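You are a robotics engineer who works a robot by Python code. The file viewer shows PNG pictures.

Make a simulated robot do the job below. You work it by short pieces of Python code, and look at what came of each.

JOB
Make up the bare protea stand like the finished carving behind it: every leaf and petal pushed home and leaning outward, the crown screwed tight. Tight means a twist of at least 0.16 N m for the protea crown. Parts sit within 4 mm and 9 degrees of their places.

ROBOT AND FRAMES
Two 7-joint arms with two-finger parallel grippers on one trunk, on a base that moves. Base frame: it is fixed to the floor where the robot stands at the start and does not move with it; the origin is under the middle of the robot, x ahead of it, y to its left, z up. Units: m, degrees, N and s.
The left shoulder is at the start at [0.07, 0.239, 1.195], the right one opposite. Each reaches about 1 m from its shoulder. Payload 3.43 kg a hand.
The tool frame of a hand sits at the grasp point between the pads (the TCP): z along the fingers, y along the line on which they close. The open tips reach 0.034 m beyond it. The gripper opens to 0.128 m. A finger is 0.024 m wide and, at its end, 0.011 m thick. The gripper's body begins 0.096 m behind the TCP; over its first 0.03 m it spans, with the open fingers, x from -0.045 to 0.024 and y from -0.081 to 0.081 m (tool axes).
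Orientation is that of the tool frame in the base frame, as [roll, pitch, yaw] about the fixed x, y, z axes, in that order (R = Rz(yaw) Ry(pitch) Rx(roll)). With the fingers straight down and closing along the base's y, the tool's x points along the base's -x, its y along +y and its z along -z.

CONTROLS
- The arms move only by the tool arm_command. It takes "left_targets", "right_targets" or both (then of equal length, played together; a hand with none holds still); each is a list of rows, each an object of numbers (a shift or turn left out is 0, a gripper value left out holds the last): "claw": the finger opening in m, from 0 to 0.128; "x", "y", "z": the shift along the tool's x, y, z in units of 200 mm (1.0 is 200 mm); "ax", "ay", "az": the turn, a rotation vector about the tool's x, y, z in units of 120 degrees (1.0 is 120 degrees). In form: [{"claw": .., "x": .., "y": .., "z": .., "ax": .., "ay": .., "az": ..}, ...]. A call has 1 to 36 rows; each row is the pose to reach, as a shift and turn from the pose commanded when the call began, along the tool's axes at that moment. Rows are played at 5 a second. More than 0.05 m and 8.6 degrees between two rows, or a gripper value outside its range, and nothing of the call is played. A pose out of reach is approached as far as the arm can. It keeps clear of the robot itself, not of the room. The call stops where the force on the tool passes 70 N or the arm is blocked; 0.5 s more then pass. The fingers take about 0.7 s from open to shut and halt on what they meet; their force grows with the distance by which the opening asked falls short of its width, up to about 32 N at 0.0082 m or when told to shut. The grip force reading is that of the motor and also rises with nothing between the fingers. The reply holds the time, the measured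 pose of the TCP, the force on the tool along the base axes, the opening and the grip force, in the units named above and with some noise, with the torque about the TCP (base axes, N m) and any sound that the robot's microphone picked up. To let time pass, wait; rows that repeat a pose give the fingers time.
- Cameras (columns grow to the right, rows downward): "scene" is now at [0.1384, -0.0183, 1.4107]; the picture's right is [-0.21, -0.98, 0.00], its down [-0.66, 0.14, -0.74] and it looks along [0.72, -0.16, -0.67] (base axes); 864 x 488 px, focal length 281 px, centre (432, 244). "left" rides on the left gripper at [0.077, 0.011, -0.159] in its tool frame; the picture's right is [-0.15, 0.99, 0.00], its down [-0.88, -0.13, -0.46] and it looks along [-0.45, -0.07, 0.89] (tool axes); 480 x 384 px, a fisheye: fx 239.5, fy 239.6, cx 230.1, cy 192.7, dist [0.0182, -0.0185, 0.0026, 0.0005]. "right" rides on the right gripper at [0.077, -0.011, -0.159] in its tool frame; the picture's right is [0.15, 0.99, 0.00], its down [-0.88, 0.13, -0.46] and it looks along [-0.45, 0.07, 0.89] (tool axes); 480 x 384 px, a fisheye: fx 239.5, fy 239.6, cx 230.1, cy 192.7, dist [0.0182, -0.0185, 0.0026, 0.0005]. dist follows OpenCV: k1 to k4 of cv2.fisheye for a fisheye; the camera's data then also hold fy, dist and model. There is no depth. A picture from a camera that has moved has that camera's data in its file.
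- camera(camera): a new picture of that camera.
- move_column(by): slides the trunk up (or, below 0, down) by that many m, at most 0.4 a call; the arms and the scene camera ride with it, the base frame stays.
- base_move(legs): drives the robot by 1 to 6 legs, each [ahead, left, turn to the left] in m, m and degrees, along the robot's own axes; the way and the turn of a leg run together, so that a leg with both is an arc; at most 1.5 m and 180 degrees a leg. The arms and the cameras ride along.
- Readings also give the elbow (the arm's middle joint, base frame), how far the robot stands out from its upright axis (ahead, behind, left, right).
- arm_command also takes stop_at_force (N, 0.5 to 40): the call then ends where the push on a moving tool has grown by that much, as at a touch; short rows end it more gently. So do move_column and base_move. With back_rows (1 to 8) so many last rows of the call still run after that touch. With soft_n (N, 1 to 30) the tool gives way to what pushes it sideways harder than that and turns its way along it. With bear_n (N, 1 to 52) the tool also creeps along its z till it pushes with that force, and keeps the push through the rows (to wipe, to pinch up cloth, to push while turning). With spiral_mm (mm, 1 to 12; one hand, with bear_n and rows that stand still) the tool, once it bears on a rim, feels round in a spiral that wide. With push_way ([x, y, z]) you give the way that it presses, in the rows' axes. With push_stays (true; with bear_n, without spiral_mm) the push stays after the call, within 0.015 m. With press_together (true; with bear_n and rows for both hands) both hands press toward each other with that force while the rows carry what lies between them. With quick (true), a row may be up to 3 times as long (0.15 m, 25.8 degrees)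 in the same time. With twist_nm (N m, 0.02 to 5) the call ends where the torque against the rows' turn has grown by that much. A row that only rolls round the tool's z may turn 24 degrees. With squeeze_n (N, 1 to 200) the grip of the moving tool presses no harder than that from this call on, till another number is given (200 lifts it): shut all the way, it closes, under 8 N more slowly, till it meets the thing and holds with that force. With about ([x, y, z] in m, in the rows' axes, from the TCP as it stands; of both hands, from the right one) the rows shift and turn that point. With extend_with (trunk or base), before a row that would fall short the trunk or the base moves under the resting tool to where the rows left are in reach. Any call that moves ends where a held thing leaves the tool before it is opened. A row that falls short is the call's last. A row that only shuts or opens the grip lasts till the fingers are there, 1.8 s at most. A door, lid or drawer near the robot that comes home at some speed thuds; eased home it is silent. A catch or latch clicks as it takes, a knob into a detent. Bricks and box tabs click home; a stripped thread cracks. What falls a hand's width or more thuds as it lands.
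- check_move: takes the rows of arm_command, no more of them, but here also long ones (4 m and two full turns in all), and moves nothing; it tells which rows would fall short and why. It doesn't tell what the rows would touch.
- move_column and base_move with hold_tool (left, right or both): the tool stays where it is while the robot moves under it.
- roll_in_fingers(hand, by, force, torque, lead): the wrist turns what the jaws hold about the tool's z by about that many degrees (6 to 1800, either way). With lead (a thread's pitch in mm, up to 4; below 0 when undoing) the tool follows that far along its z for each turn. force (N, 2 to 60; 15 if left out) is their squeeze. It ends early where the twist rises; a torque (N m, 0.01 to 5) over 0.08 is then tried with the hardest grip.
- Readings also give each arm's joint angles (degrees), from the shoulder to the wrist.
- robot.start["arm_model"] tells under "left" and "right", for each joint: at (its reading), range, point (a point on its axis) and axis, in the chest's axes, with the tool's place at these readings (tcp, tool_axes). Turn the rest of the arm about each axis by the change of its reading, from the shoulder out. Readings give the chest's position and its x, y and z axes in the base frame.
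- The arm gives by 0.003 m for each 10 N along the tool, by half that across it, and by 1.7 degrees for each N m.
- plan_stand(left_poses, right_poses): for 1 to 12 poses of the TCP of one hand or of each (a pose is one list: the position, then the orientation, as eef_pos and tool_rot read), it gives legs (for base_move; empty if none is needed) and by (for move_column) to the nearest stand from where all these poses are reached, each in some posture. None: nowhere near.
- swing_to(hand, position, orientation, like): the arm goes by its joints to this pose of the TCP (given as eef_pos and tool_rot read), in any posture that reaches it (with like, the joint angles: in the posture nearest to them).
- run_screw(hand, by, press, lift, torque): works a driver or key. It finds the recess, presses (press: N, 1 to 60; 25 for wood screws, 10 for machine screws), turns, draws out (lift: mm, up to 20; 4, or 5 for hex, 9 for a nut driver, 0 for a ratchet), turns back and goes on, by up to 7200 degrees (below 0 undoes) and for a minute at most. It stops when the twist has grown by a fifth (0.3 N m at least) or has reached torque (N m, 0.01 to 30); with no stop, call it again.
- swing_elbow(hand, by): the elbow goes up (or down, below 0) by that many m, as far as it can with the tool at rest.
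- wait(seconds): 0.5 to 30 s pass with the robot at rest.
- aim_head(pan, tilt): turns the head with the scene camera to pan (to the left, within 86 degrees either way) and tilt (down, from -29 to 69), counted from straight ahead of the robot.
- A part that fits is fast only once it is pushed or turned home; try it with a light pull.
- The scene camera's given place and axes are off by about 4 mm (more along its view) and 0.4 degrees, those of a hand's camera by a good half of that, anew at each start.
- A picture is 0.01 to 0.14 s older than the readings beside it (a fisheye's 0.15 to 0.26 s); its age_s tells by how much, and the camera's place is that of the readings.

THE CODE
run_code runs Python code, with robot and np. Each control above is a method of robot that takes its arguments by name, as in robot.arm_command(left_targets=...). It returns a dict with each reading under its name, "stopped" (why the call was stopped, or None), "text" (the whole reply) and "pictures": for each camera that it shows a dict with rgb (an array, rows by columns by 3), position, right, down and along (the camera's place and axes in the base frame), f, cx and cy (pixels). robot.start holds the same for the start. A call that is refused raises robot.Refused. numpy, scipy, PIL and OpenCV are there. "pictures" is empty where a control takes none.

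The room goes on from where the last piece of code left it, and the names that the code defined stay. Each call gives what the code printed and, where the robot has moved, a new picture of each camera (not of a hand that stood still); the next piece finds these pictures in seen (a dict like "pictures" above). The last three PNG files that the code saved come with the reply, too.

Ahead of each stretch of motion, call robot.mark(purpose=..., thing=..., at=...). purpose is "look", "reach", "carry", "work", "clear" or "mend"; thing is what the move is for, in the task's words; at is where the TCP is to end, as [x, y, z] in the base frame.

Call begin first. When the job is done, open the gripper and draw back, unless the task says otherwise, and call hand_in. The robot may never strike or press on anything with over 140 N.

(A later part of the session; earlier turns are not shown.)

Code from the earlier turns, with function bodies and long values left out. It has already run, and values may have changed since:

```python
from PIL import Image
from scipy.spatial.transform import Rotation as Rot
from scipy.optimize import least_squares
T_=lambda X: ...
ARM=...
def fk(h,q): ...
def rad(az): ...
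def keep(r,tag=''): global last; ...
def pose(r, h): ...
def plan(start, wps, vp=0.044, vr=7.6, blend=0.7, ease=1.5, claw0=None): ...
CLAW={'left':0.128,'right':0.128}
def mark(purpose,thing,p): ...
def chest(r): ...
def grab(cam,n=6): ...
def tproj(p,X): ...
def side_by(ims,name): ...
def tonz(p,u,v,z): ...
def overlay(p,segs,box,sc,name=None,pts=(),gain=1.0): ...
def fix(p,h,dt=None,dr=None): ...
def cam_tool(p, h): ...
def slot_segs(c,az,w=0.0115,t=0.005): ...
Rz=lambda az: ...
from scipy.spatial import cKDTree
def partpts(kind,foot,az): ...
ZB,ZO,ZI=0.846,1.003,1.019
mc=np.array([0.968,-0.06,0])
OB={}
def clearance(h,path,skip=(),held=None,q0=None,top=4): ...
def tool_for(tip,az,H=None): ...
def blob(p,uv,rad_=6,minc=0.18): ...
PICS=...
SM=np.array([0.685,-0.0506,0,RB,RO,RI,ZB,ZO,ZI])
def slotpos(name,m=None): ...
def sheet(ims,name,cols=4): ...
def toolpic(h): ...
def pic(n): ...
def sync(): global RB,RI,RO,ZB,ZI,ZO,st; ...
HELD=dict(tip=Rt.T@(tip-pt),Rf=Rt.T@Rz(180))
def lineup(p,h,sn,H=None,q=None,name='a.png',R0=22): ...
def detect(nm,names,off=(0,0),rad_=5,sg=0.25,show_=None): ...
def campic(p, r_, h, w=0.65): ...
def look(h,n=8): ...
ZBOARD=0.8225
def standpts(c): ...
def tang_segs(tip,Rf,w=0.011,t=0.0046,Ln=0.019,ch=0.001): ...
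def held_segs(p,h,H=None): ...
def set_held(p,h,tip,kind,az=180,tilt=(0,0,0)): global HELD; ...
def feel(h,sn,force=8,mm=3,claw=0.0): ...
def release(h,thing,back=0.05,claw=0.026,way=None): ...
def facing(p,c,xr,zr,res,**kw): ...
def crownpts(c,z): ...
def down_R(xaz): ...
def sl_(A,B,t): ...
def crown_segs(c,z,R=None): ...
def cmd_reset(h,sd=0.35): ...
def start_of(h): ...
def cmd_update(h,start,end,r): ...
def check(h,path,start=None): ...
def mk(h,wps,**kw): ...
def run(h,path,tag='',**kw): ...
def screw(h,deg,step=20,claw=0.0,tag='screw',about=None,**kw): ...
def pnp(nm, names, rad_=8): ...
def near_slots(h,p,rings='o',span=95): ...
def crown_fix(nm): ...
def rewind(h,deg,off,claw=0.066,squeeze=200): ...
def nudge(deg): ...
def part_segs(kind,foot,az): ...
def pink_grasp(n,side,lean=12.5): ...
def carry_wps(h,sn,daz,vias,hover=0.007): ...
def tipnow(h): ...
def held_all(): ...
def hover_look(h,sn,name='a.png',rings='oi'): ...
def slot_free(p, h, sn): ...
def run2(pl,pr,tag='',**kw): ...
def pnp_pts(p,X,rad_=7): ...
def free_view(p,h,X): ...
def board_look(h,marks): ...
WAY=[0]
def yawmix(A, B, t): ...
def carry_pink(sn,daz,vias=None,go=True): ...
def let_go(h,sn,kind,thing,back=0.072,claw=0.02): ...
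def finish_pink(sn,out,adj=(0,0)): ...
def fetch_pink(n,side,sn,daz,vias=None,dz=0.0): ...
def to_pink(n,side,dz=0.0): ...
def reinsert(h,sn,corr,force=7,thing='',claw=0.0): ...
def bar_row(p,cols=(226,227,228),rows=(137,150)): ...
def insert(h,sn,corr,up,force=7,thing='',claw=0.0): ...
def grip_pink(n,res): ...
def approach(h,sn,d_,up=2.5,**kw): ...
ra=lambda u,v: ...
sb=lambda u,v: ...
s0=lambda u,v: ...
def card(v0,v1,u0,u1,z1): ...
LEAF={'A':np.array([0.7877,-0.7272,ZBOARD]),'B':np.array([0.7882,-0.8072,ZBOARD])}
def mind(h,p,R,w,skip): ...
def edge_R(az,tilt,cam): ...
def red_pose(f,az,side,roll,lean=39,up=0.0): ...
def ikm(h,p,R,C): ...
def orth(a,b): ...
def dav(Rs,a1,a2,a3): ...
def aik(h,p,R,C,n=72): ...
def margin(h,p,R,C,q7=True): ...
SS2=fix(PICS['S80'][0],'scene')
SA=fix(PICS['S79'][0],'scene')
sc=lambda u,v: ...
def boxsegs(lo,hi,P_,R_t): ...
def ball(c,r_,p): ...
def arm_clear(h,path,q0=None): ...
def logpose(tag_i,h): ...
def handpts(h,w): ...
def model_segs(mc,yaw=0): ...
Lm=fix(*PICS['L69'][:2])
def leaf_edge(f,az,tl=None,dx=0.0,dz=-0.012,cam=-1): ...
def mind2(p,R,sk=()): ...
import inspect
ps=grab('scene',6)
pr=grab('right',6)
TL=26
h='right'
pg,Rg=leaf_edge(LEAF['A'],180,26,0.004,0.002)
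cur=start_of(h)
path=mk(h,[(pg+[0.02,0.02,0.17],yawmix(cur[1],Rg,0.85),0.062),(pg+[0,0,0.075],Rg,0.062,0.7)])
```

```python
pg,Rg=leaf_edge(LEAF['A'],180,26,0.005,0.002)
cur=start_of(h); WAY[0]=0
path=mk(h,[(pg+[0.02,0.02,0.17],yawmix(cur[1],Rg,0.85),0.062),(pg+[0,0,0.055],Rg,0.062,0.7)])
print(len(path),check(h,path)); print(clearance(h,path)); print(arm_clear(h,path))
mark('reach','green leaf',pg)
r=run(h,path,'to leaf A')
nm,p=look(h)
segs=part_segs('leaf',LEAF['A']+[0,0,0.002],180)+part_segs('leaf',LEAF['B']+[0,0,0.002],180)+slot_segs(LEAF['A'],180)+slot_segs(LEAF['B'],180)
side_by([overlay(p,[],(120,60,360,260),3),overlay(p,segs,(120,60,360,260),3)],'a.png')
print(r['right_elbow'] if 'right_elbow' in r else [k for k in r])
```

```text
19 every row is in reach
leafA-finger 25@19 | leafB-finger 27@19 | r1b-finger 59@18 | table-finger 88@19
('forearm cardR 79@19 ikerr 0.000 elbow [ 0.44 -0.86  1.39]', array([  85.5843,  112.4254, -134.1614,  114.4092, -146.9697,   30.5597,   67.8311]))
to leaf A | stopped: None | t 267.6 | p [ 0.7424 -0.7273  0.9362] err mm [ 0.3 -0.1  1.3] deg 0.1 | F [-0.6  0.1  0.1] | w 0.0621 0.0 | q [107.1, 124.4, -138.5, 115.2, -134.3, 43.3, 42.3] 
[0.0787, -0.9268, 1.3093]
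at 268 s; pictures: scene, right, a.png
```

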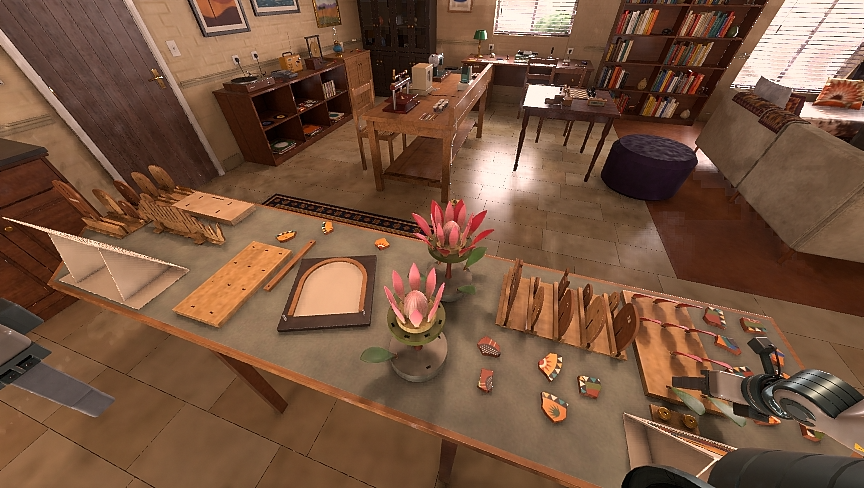

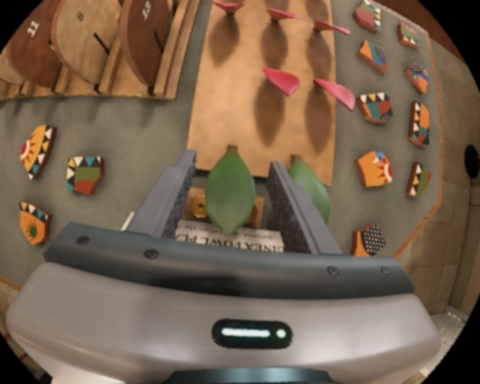

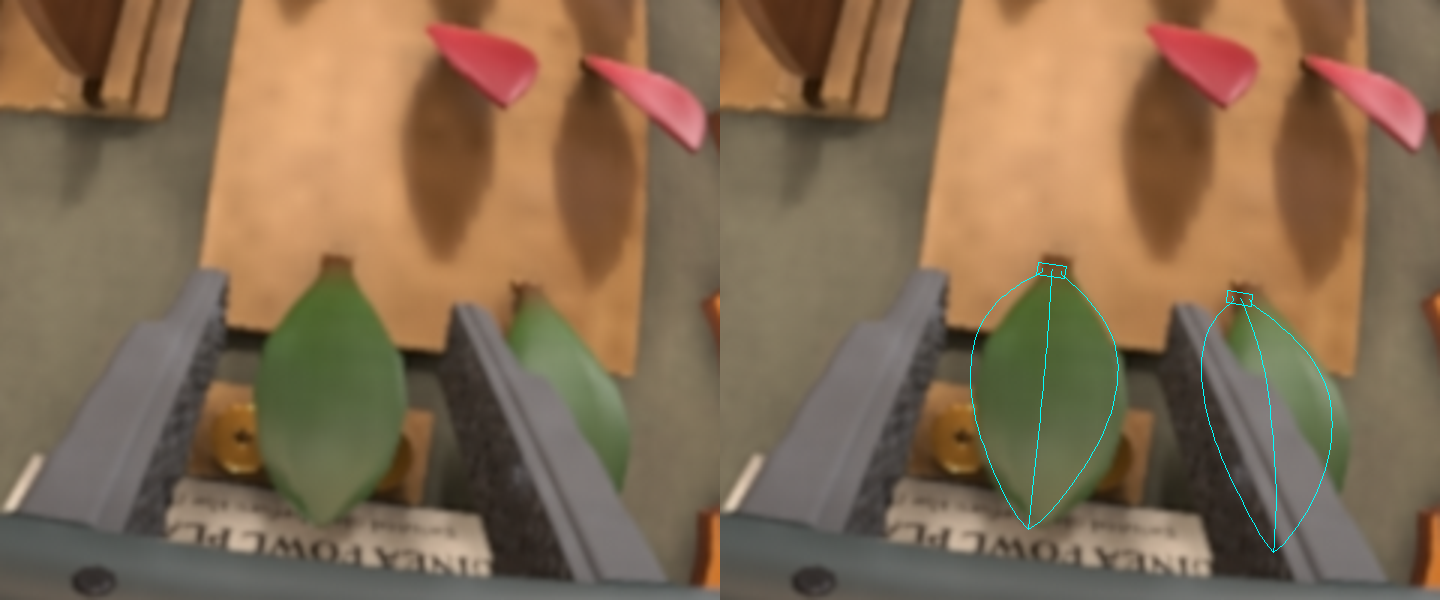

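```python
def finger_segs(p,h,w):
    pt,Rt=cam_tool(p,h); o=[]
    for s_ in (-1,1):
        o.append([pt+Rt@np.array(x) for x in [(.012,s_*w/2,-.03),(.012,s_*w/2,.034),(-.012,s_*w/2,.034),(-.012,s_*w/2,-.03)]])
        o.append([pt+Rt@np.array(x) for x in [(.012,s_*w/2,.034),(.012,s_*(w/2+.011),.034),(.012,s_*(w/2+.011),0.0)]])
    return o
side_by([overlay(p,finger_segs(p,h,0.0621),(160,130,310,250),6,gain=1.2),overlay(p,slot_segs(LEAF['A'],180),(217,135,249,167),14,gain=1.2)],'a.png')
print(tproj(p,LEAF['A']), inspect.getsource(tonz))
print(T_(last['right_elbow']))
```

```text
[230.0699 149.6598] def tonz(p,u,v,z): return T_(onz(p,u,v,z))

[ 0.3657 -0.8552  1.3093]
at 268 s; pictures: a.png
```

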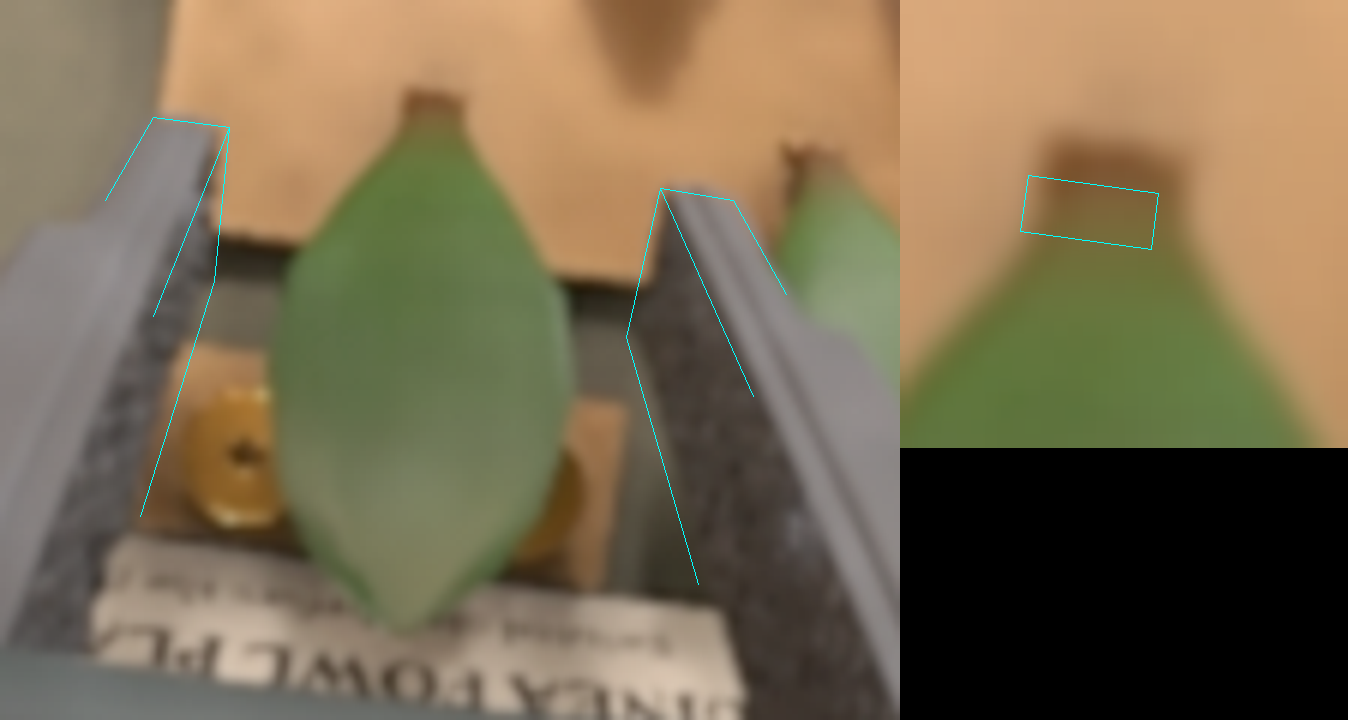

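```python
fe=tonz(p,231.9,144.3,ZBOARD); print('slot far edge',fe)
eL=tonz(p,204.5,187,ZBOARD+0.057); eR=tonz(p,255.3,194,ZBOARD+0.057); print(eL,eR,(eL+eR)/2,np.linalg.norm(eL-eR))
tipA=tonz(p,226.3,234.5,ZBOARD+0.074); print('tip',tipA)
fA=np.array([fe[0]-0.00275,(fe[1]+(eL[1]+eR[1])/2)/2,ZBOARD]); print(fA, fA-LEAF['A'])
LEAF['A']=fA; nmA=nm
pg,Rg=leaf_edge(fA,180,26,0.005,0.002)
path=mk(h,[(pg+[0,0,0.02],Rg,0.062,0.6),(pg,Rg,0.062,0.4)])
print(clearance(h,path,skip=('leafA',)),arm_clear(h,path))
mark('reach','green leaf',pg)
r=run(h,path,'down on leaf A')
nm,p=look(h)
side_by([overlay(p,finger_segs(p,h,0.0621)+part_segs('leaf',fA+[0,0,0.002],180),(160,130,310,270),5,gain=1.2),overlay(p,slot_segs(fA,180),tuple(int(x) for x in np.r_[tproj(p,fA)-16,tproj(p,fA)+16]),14,gain=1.2)],'a.png')
print(tproj(p,fA))
```

```text
slot far edge [ 0.7946 -0.7285  0.8225]
[ 0.7389 -0.7049  0.8795] [ 0.7386 -0.7551  0.8795] [ 0.7388 -0.73    0.8795] 0.050262056800089175
tip [ 0.6986 -0.7307  0.8965]
[ 0.7919 -0.7293  0.8225] [ 0.0042 -0.0021  0.    ]
leafB-finger 5@5 | knobs-finger 16@5 | boardR-finger 23@5 | table-finger 33@5 ('forearm cardR 30@5 ikerr 0.027 elbow [ 0.36 -0.84  1.25]', array([ 120.355 ,  127.5371, -147.    ,  108.1249, -137.0883,   43.4423,   36.8486]))
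down on leaf A | stopped: None | t 269.1 | p [ 0.7458 -0.7297  0.8793] err mm [-0.5 -0.5 -0.6] deg 0.1 | F [0.3 0.7 0.3] | w 0.0621 0.0 | q [126.9, 135.5, -145.7, 108.6, -135.7, 50.7, 26.0] 
[233.8571 139.4875]
at 269 s; pictures: scene, right, a.png
```

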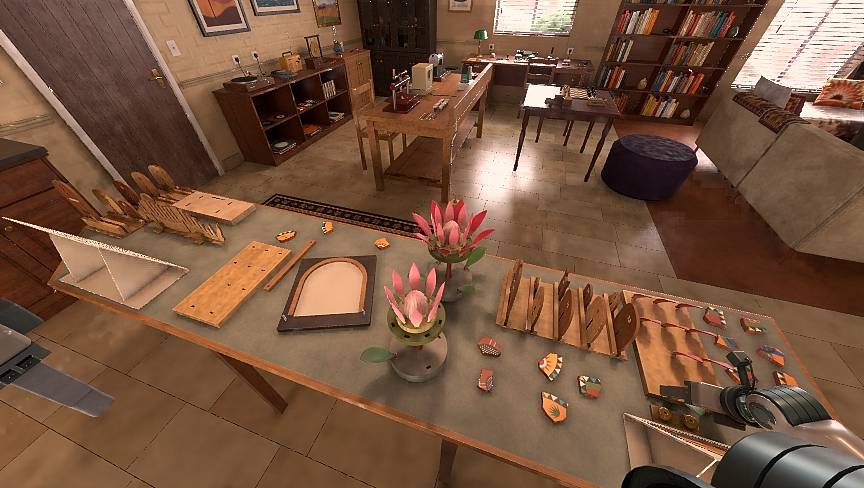

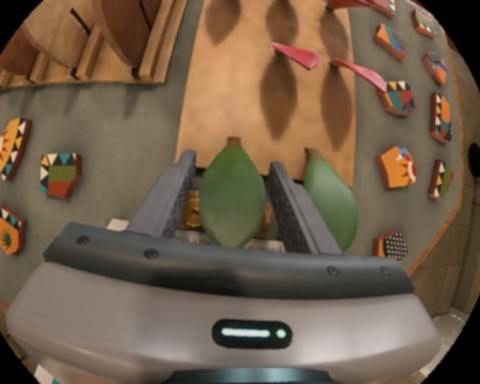

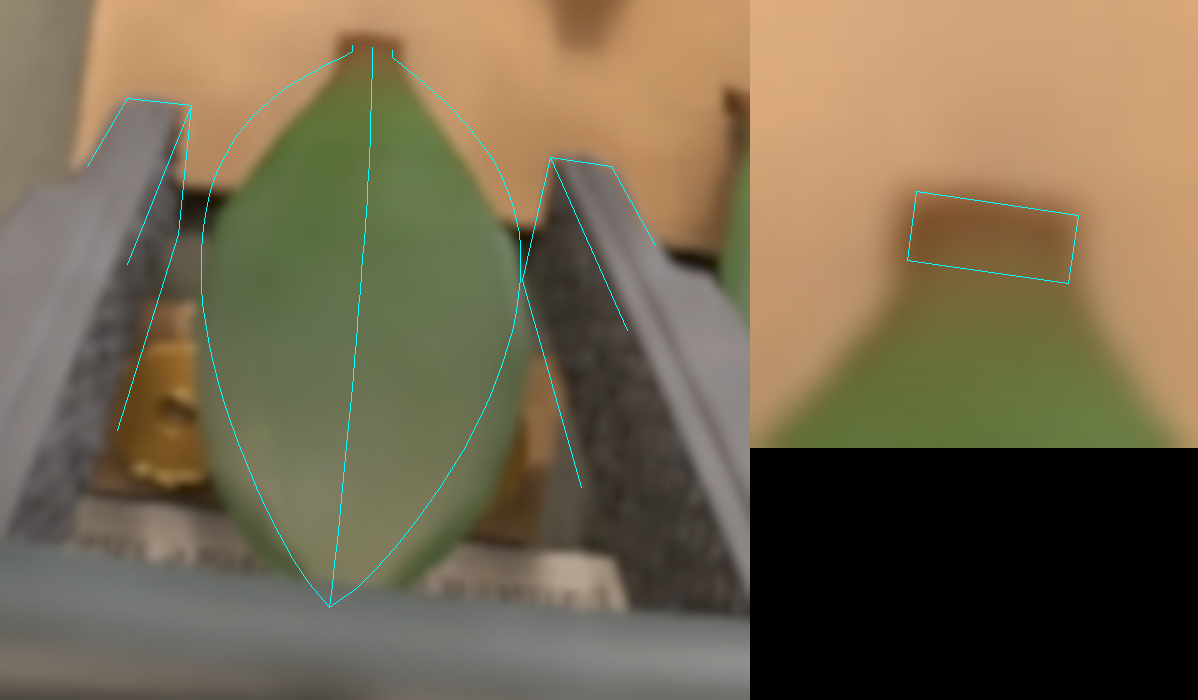

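```python
def arm_now(h,r=None):
    r=r or last; C=chest(r); Ps=fk(h,np.array(r[h+'_joint angles']))[2]@C[1].T+C[0]; X=Ps[5]+(Ps[3]-Ps[5])*np.linspace(0,1,15)[:,None]; rr=np.linspace(0.05,0.07,15)
    return sorted([(round(1000*(cKDTree(OB[n]).query(X)[0]-rr).min()),n) for n in OB])[:2],np.round(Ps[3],2)
print(arm_now(h), ARM[h]['rng'])
p0=p; cur=start_of(h)
mark('reach','green leaf',cur[0])
r=run(h,[(cur[0],cur[1],0.0)],'close on leaf A')
nm,p=look(h)
box=(218,124,250,156)
side_by([overlay(p,finger_segs(p,h,r['right_grip_width']),(160,130,310,270),4,gain=1.2),overlay(p0,slot_segs(fA,180),box,14,gain=1.2),overlay(p,slot_segs(fA,180),box,14,gain=1.2)],'a.png')
```

```text
([(3, 'cardR'), (154, 'leafA')], array([ 0.33, -0.82,  1.2 ])) [[ -66.  170.]
 [ -23.  147.]
 [-147.  147.]
 [   2.  144.]
 [-164.  164.]
 [-115.  115.]
 [-172.  172.]]
close on leaf A | stopped: None | t 270.0 | p [ 0.7456 -0.7297  0.8798] err mm [-0.1  0.1  0.5] deg 0.2 | F [-0.4 -0.1 -0.5] | w 0.0481 32.4 | q [126.8, 135.5, -145.6, 108.6, -135.8, 50.7, 26.1]
at 270 s; pictures: scene, right, a.png
```

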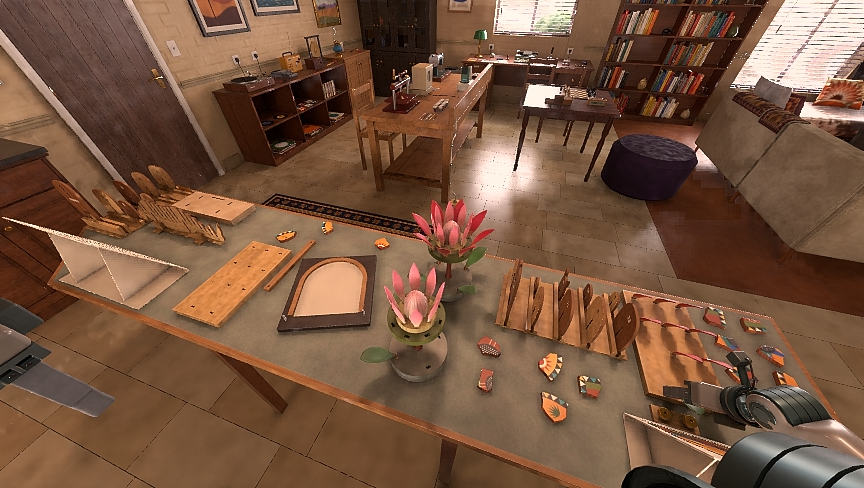

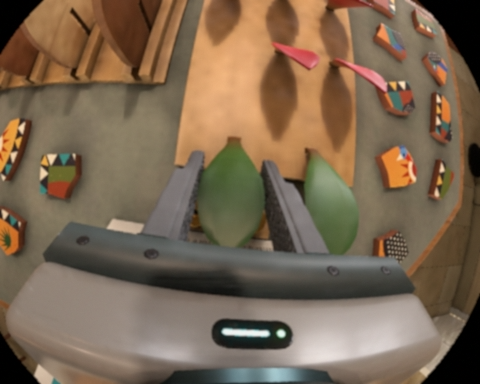

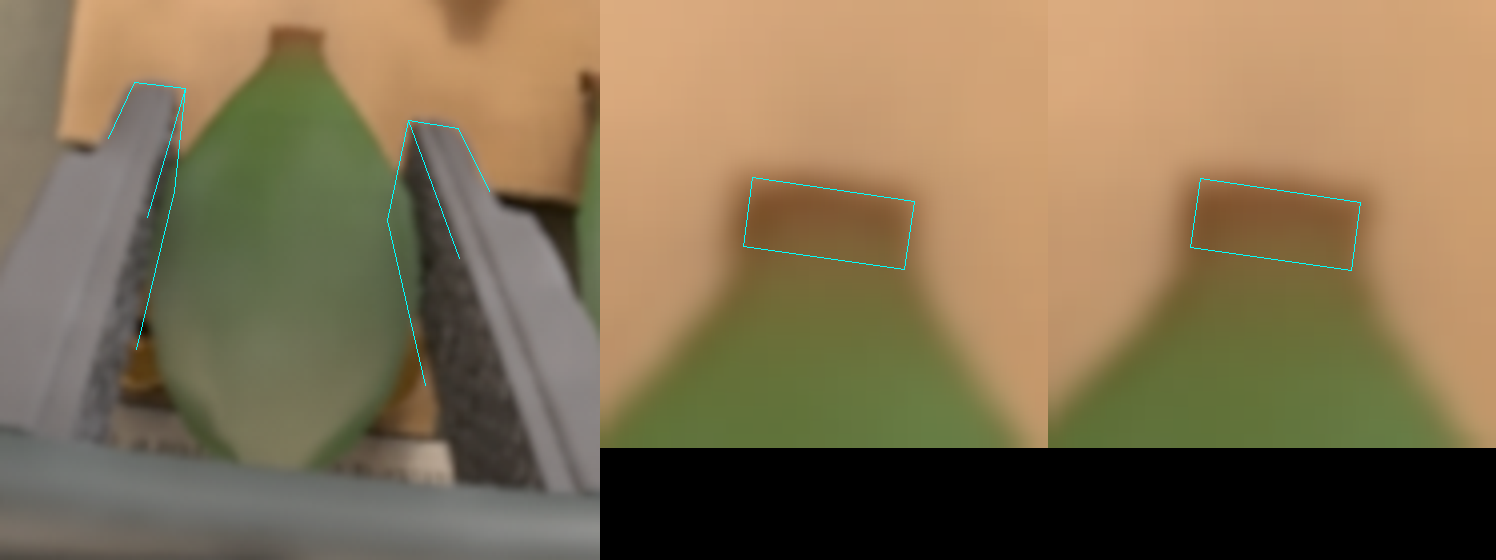

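```python
set_held(p,h,fA+[0.0004,0,-0.017],'leaf'); PG=p
OBleafA=OB.pop('leafA')
sn='b315'; az=315+SM[2]; slot=slotpos(sn); tip0=tipnow(h)
tg=rad(az+90)   # tangential, pointing away from the robot (az 45)
def W(tip,a,sp=1): return (*tool_for(np.array(tip),a),0.0,sp)
wps=[W(tip0+[0,0,0.028],180,0.45),W(tip0+[0.01,0.0,0.11],180,0.9),W([0.77,-0.50,0.95],225),W([0.69,-0.27,0.90],290),W(slot-tg*0.085+[0,0,0.022],az,0.9),W(slot-tg*0.028+[0,0,0.009],az,0.5)]
path=mk(h,wps); print(len(path))
CLAW[h]=0.0
pc=[(a,b,0.049) for a,b,c in path]
print(check(h,path)); print(clearance(h,pc[2:],held=held_all(),top=8)); print(arm_clear(h,pc))
print(clearance(h,pc[-6:],held=held_all(),top=8))
print(np.round([x[0] for x in path[:8]],4))
```

```text
in hand [ 0.0093 -0.0004  0.0869]
26
every row is in reach
stand-held 10@24 | rack-body 22@19 | i292.5-cam 26@24 | model-body 32@24 | rack-wrist 36@24 | leafB-finger 36@1 | table-held 38@24 | boardR-held 43@1
('forearm cardR 11@1 ikerr 0.000 elbow [ 0.74 -0.54  1.23]', array([ 59.2833,  45.6266, -85.4133,  95.7071, -90.0152,  60.4298, -61.067 ]))
stand-held 10@6 | rack-body 22@1 | i292.5-cam 26@6 | model-body 32@6 | rack-wrist 36@6 | table-held 38@6 | i337.5-cam 46@6 | model-wrist 47@6
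[[ 0.7457 -0.7297  0.8866]
 [ 0.7465 -0.7297  0.9079]
 [ 0.7496 -0.7294  0.9399]
 [ 0.753  -0.7245  0.973 ]
 [ 0.753  -0.7047  0.9918]
 [ 0.7504 -0.6737  0.9994]
 [ 0.7473 -0.641   1.0052]
 [ 0.7442 -0.6081  1.0109]]
at 270 s; pictures: scene
```

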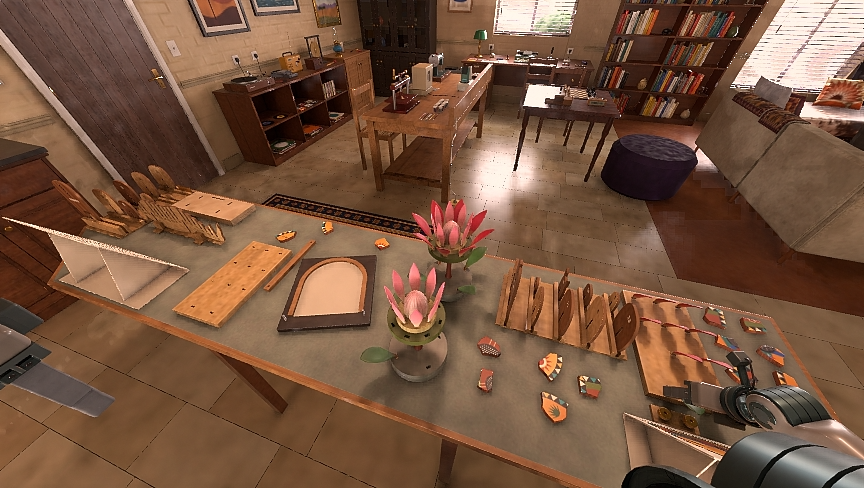

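```python
wps=[W(tip0+[0,0,0.028],180,0.45),W(tip0+[0.0,0.0,0.07],180,0.8),W(tip0+[0.01,0.02,0.12],182,0.9),W([0.76,-0.50,0.95],225),W([0.675,-0.27,0.90],288),W(slot-tg*0.085+[0,0,0.022],az,0.9),W(slot-tg*0.028+[0,0,0.009],az,0.5)]
path=mk(h,wps); pc=[(a,b,0.049) for a,b,c in path]
t_=check(h,path); print(len(path),t_); print(clearance(h,pc[2:],held=held_all(),top=6)); print(arm_clear(h,pc[2:]))
assert 'every row' in t_
mark('carry','green leaf',tool_for(slot+[0,0,0.007],az)[0])
r=run(h,path,'carry leaf A'); print(arm_now(h))
nm,p=look(h)
segs=sum([slot_segs(slotpos(x),float(x[1:])+SM[2]) for x in ['b315','b225','o315','o270','o0','o225']],[])+held_segs(p,h)
side_by([overlay(p,segs,(100,0,400,260),3,gain=1.2),overlay(p,[],(200,110,290,180),7,gain=1.2)],'a.png')
```

```text
26 every row is in reach
stand-held 10@24 | i292.5-cam 26@24 | rack-body 27@20 | model-body 32@24 | leafB-finger 35@1 | rack-wrist 36@24
('forearm model 54@24 ikerr 0.000 elbow [ 0.74 -0.54  1.23]', array([ 59.5655,  45.6417, -85.8433,  95.7071, -89.8408,  60.1831, -61.0673]))
carry leaf A | stopped: None | t 276.4 | p [ 0.7443 -0.1528  0.9217] err mm [ 0.2  0.5 -1.2] deg 0.2 | F [-0.1  0.1  0.5] | w 0.048 31.7 | q [77.7, 43.9, -114.0, 97.1, -78.2, 43.5, -62.2] 
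([(56, 'model'), (60, 'rack')], array([ 0.78, -0.51,  1.31]))
at 276 s; pictures: scene, right, a.png
```

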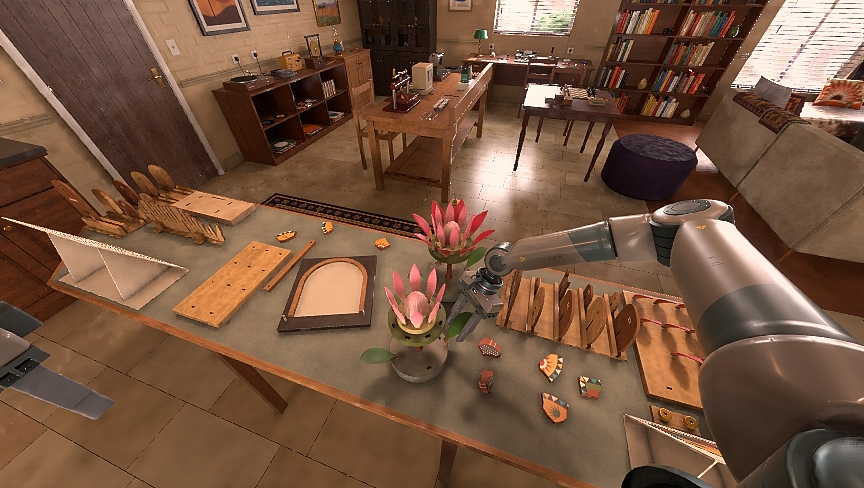

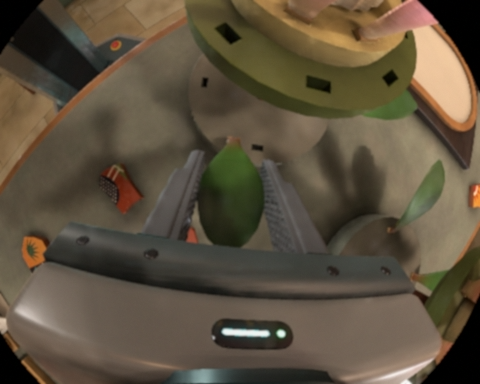

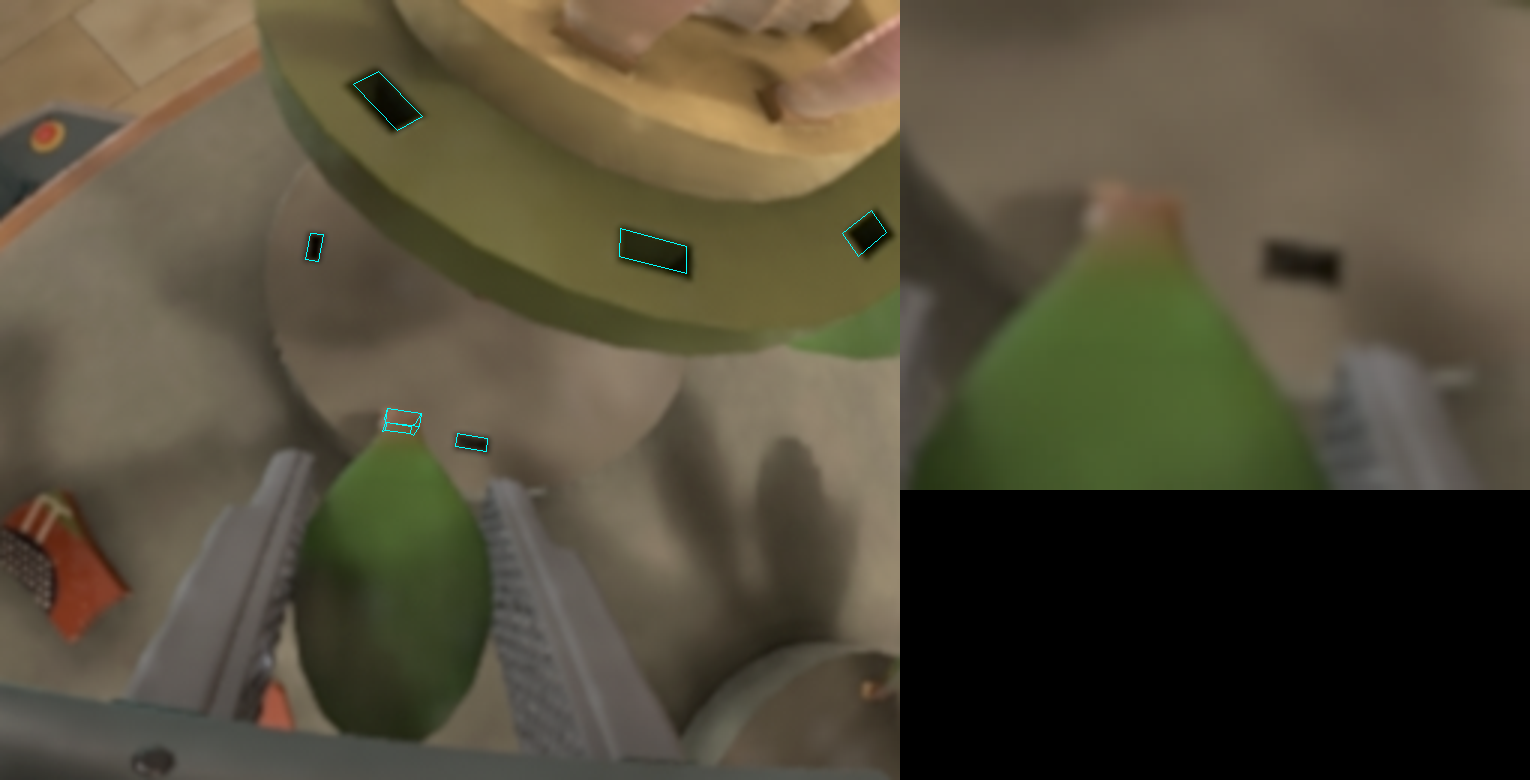

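```python
def slot_fit(p,sn,R0=None):
    # picture centre of an empty slot: shift of a blurred template of its opening, saturating on dark
    c=slotpos(sn); a=float(sn[1:])+SM[2]; poly=tproj(p,np.array(slot_segs(c,a,0.012,0.0056)[0][:4])); c0=tproj(p,c)
    ext=np.abs(poly-c0).max(0)+6; x0,y0=np.floor(c0-ext).astype(int); x1,y1=np.ceil(c0+ext).astype(int)
    if x0<0 or y0<0 or x1>=480 or y1>=384: return None
    g=(p['rgb'][y0:y1+1,x0:x1+1].astype(float)@[0.4,0.45,0.15]); S=8
    yy,xx=np.mgrid[y0:y1+1,x0:x1+1]
    def sd(sh,gr):
        P=poly+sh; d=[]
        sg=np.sign(np.cross(np.r_[P[1]-P[0],0],np.r_[P[2]-P[1],0])[2])
        for i in range(4):
            e=P[(i+1)%4]-P[i]; n=sg*np.array([-e[1],e[0]])/np.linalg.norm(e); d.append((xx-P[i][0])*n[0]+(yy-P[i][1])*n[1]+gr)
        return np.array(d)
    from scipy.special import ndtr
    q=blob(p,c0,int(max(6,ext.max()-4)),minc=0.12); sh0=np.zeros(2) if q is None or np.linalg.norm(q-c0)>5 else q-c0
    m=sd(sh0,0).min(0)>-3.5
    def f(x,out=False):
        M=np.prod(ndtr(sd(x[:2],x[2])/1.0),0); X_,Y_=(xx-c0[0])/10,(yy-c0[1])/10
        A=np.stack([1-M,(1-M)*X_,(1-M)*Y_,M,M*X_,M*Y_],-1)[m]; w=np.linalg.lstsq(np.r_[A,np.diag([0,.5,.5,0,2,2])],np.r_[g[m],np.zeros(6)],rcond=None)[0]
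        return w if out else np.r_[A@w-g[m],x[2]*8]
    s_=least_squares(f,np.r_[sh0,0],loss='soft_l1',f_scale=4); w=f(s_.x,True)
    if w[3]>0.75*w[0]: return None
    return c0+s_.x[:2]
def pnp2(p,names,sp=0.001,sr=0.12):
    X=[];Q=[];N=[]
    for sn_ in names:
        q=slot_fit(p,sn_)
        if q is not None: X.append(slotpos(sn_)); Q.append(q); N.append(sn_)
    X=np.array(X);Q=np.array(Q); sg=np.hypot(0.2,0.00025*240/np.linalg.norm(X-T_(p['position']),axis=1))[:,None]
    def f(x):
        e=(tproj(fix(p,None,x[:3],x[3:]),X)-Q)/sg; nr=np.linalg.norm(e,axis=1,keepdims=True)+1e-9
        return np.r_[(e*np.sqrt(4*np.log1p(nr**2/4))/nr).ravel(),x[:3]/sp,x[3:]/np.radians(sr)]
    x=least_squares(f,np.zeros(6),x_scale=1e-3).x; q=fix(p,None,x[:3],x[3:])
    return q,dict(zip(N,np.round(tproj(q,X)-Q,2).tolist()))
def where(h,sn,names,p=None):
    if p is None: nm,p=look(h)
    q,e=pnp2(p,names); pt,Rt=cam_tool(q,h); F=Rz(float(sn[1:])+SM[2]); d_=F.T@(pt+Rt@HELD['tip']-slotpos(sn))*1000
    print(e); print('pnp shift mm',np.round((pt-cam_tool(p,h)[0])*1000,1),'| tip-slot (out,tan,up)',np.round(d_,1),'| tilt',np.round(np.degrees(Rot.from_matrix(F.T@Rt@HELD['Rf']).as_rotvec()),1))
    return q,d_
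q,d_=where(h,sn,['b315','b225','o270','o315','o0'],p)
q2,d2=where(h,sn,['b225','o270','o315','o0'],p)
box=(218,124,250,156)
side_by([overlay(PG,held_segs(PG,h),box,14,gain=1.2),overlay(p,held_segs(p,h),box,14,gain=1.2),overlay(q,slot_segs(slot,az,0.012,0.0056),(242,132,274,164),14,gain=1.2)],'a.png')
side_by([overlay(PG,[],(180,130,290,260),5),overlay(p,[],(180,130,290,260),5,gain=1.3)],'b.png')
```

```text
{'b315': [-0.15, 0.16], 'b225': [-0.01, -0.01], 'o270': [1.09, -0.01], 'o315': [0.12, -0.29], 'o0': [-0.63, 0.04]}
pnp shift mm [-0.5  0.6 -1.4] | tip-slot (out,tan,up) [ -0.5 -27.6   6.2] | tilt [-0.2 -0.2 -0.1]
{'b225': [-0.11, 0.06], 'o270': [0.91, -0.04], 'o315': [0.05, -0.23], 'o0': [-0.6, 0.12]}
pnp shift mm [-0.5  0.8 -1.6] | tip-slot (out,tan,up) [ -0.7 -27.5   6.1] | tilt [-0.2 -0.1 -0.1]
at 276 s; pictures: a.png, b.png
```

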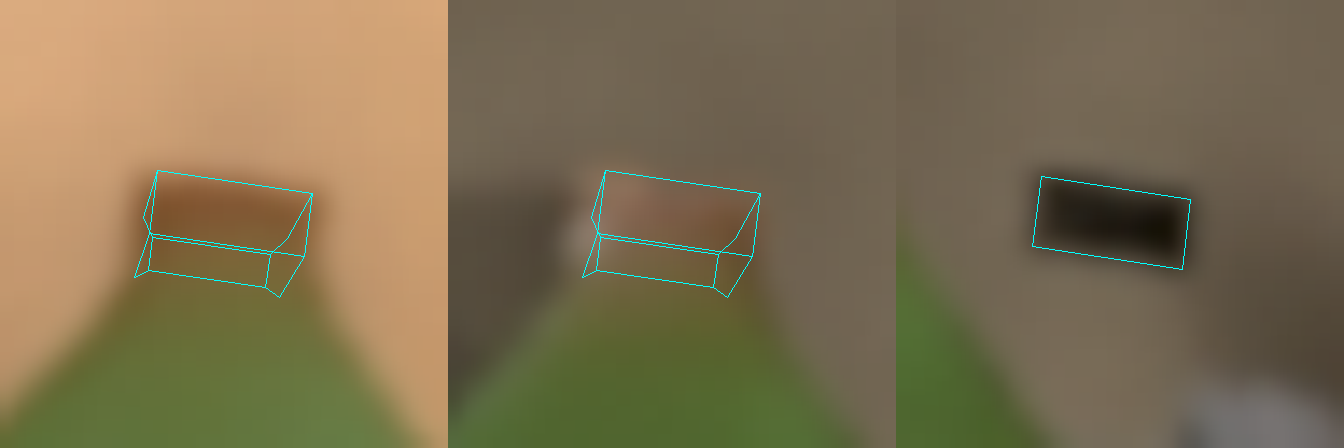

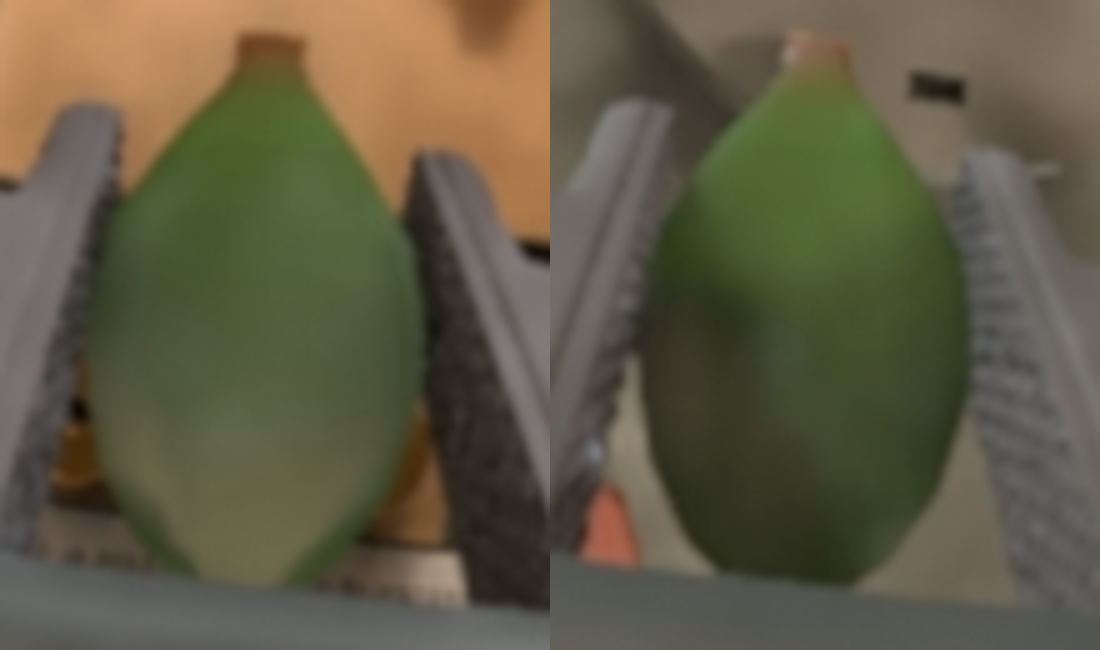

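```python
HELD['tip']=HELD['tip']+np.array([0,-0.0003,0])
cur=start_of(h); mv=Rz(az)@np.array([0.5,27.9,-2.0])*1e-3
path=plan(cur,[(cur[0]+mv,cur[1],0.0)],claw0=0.0,vp=0.016)
mark('carry','green leaf',cur[0]+mv)
r=run(h,path,'over b315')
nm,p=look(h); q,d_=where(h,sn,['b225','o270','o315','o0'],p)
segs=sum([slot_segs(slotpos(x),float(x[1:])+SM[2]) for x in ['b315','b225','o315','o270','o0']],[])
side_by([overlay(q,segs,(100,0,400,260),3,gain=1.2),overlay(q,held_segs(q,h)+slot_segs(slot,az),box,14,gain=1.2)],'a.png')
```

```text
over b315 | stopped: None | t 277.9 | p [ 0.7658 -0.1343  0.9195] err mm [ 1.2 -0.7 -0.2] deg 0.1 | F [-0.9 -1.  -0.3] | w 0.048 31.4 | q [77.6, 41.1, -113.1, 91.4, -74.2, 45.0, -66.1] 
{'b225': [-0.09, 0.09], 'o270': [0.59, -0.07], 'o315': [-0.02, 0.05], 'o0': [-0.47, -0.03]}
pnp shift mm [-0.3 -0.4 -2.2] | tip-slot (out,tan,up) [1.6 0.  3.5] | tilt [-0.3 -0.2 -0.1]
at 278 s; pictures: scene, right, a.png
```

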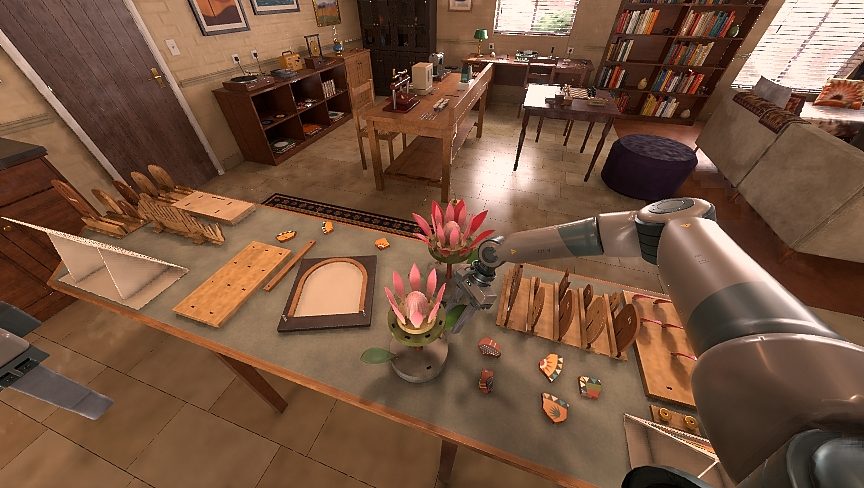

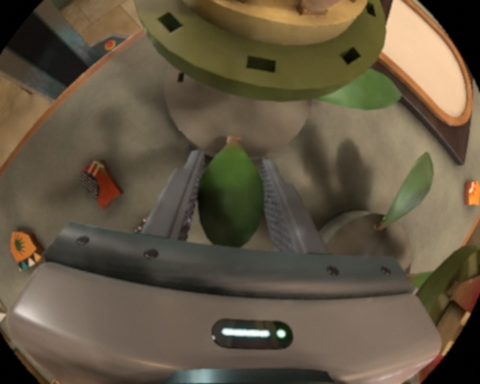

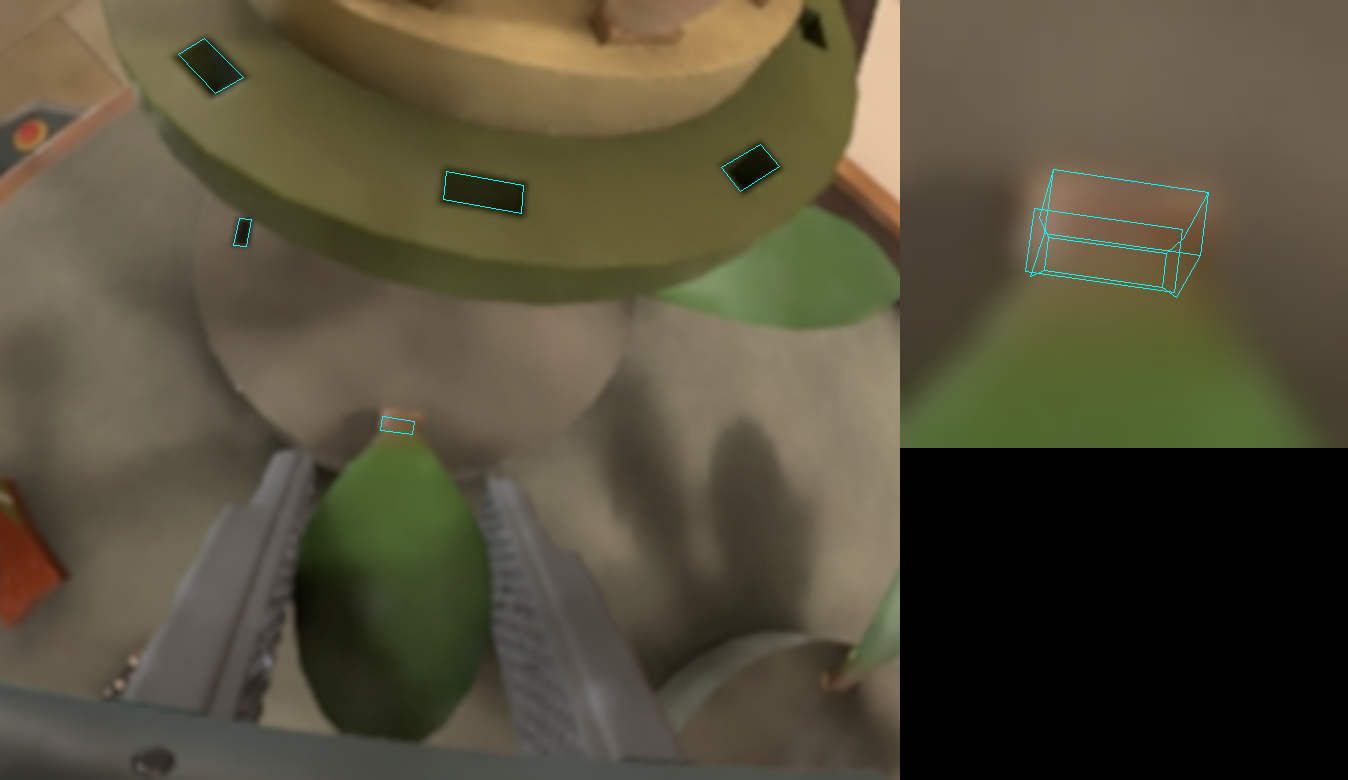

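```python
d_=insert(h,sn,(-1.7,0.0),3.5,force=4,thing='green leaf')
nm,p=look(h); q,d_=where(h,sn,['b225','o270','o315','o0'],p)
segs=sum([slot_segs(slotpos(x),float(x[1:])+SM[2]) for x in ['b315','b225','o315','o270','o0']],[])
side_by([overlay(q,segs,(100,0,400,260),3,gain=1.2),overlay(q,held_segs(q,h)+slot_segs(slot,az),box,14,gain=1.2)],'a.png')
```

```text
insert b315 stopped in row 10 (right hand) | t 280.4 | tip-slot (out,tan,up) [ -0.1   0.3 -18.4] | went down 23.7 of 20.5 | F [ 0.   0.  -1.6] | w 0.048
{'b225': [0.19, 0.04], 'o315': [0.09, 0.05], 'o0': [-0.59, 0.09]}
pnp shift mm [ 0.1 -0.3 -2.5] | tip-slot (out,tan,up) [  0.1   0.2 -20.5] | tilt [-0.2 -0.3 -0.1]
at 280 s; pictures: scene, right, a.png
```

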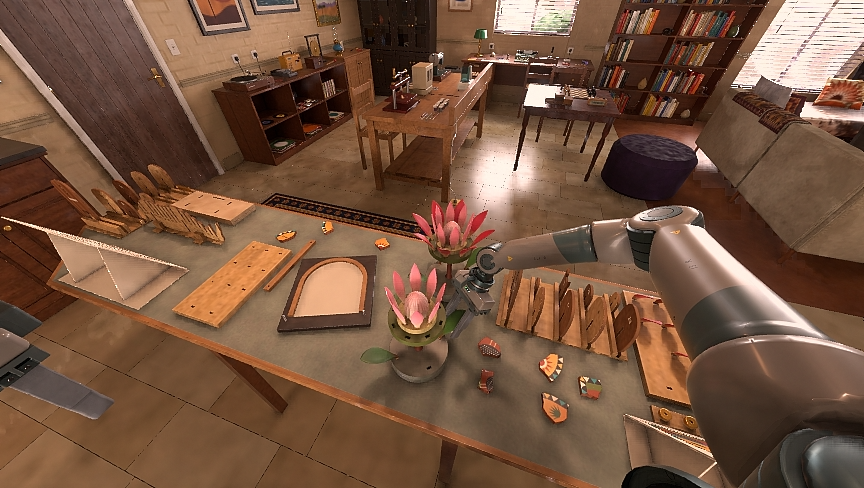

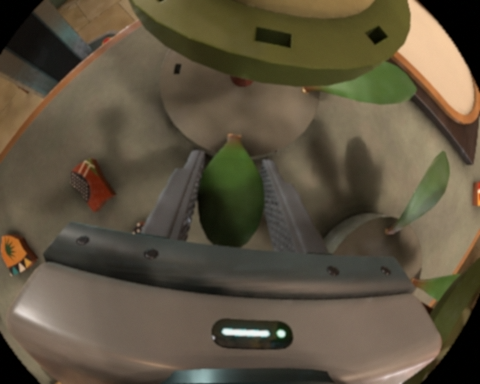

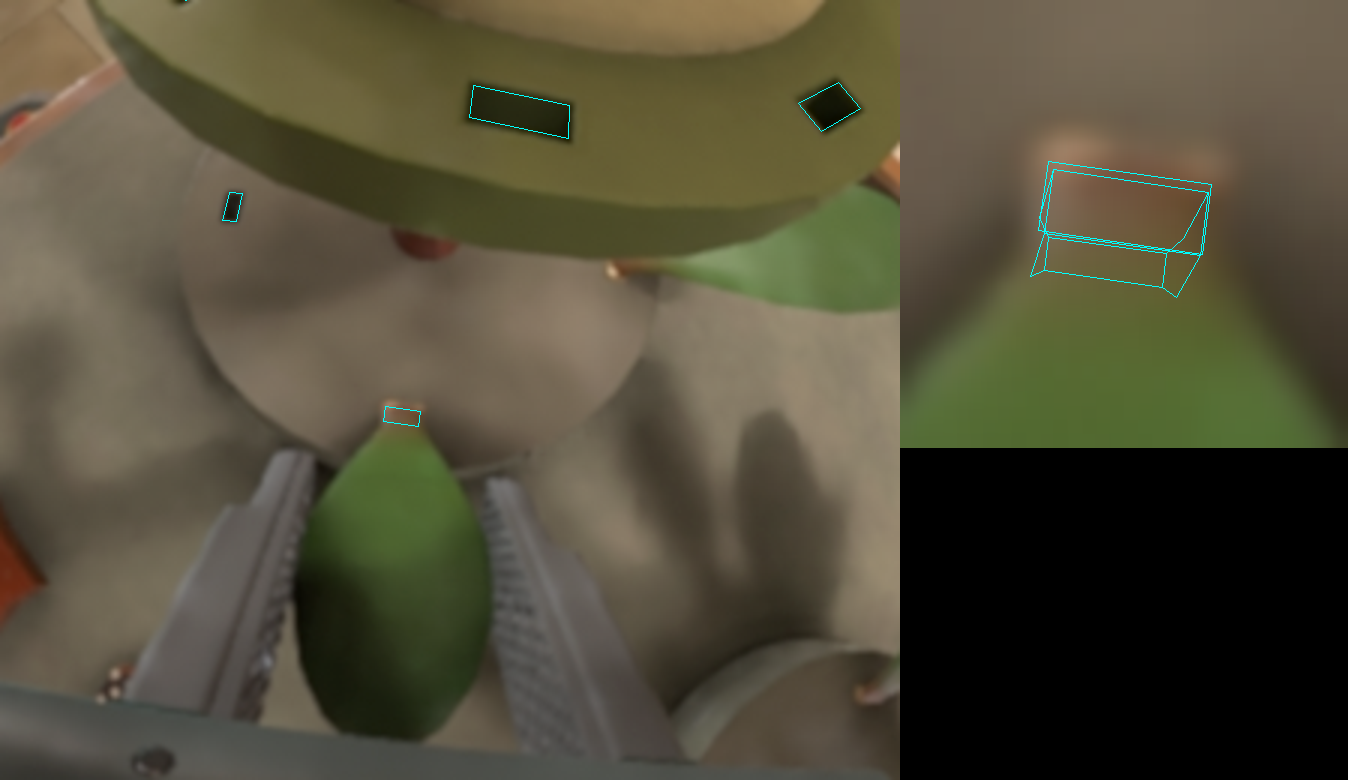

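```python
OB['b315']=partpts('leaf',slot+[0,0,0.002],az)
cur=start_of(h); F=Rz(az)
import itertools
res=[]
for w_,o_,u_,t_ in itertools.product((0.075,0.09),(-0.012,0.0,0.012),(0.035,0.042),(-0.006,-0.012)):
    p1=cur[0]+F@np.array([o_,t_,u_]); p2=cur[0]+F@np.array([o_,-0.09,u_+0.012])
    pts=[cur[0]+(p1-cur[0])*t for t in (0.3,0.6,1)]+[p1+(p2-p1)*t for t in (0.12,0.25,0.4,0.55,0.75,1)]
    ds=[mind(h,x,cur[1],w_,()) for x in pts]; b=min(ds); res.append((round(b[0]*1000,1),b[1],ds.index(b),w_,o_,u_,t_))
for x in sorted(res,reverse=True)[:8]: print(x)
```

```text
(np.float64(12.7), 'i292.5', 4, 0.09, -0.012, 0.035, -0.006)
(np.float64(12.6), 'i292.5', 3, 0.09, -0.012, 0.042, -0.012)
(np.float64(12.6), 'i292.5', 3, 0.09, -0.012, 0.035, -0.012)
(np.float64(10.5), 'model', 2, 0.09, 0.0, 0.042, -0.012)
(np.float64(10.3), 'model', 2, 0.09, -0.012, 0.042, -0.006)
(np.float64(10.3), 'b315', 1, 0.075, -0.012, 0.042, -0.006)
(np.float64(10.0), 'b315', 1, 0.075, -0.012, 0.035, -0.006)
(np.float64(7.8), 'b315', 4, 0.09, 0.0, 0.035, -0.006)
at 280 s; pictures: none, as the robot has not moved
```

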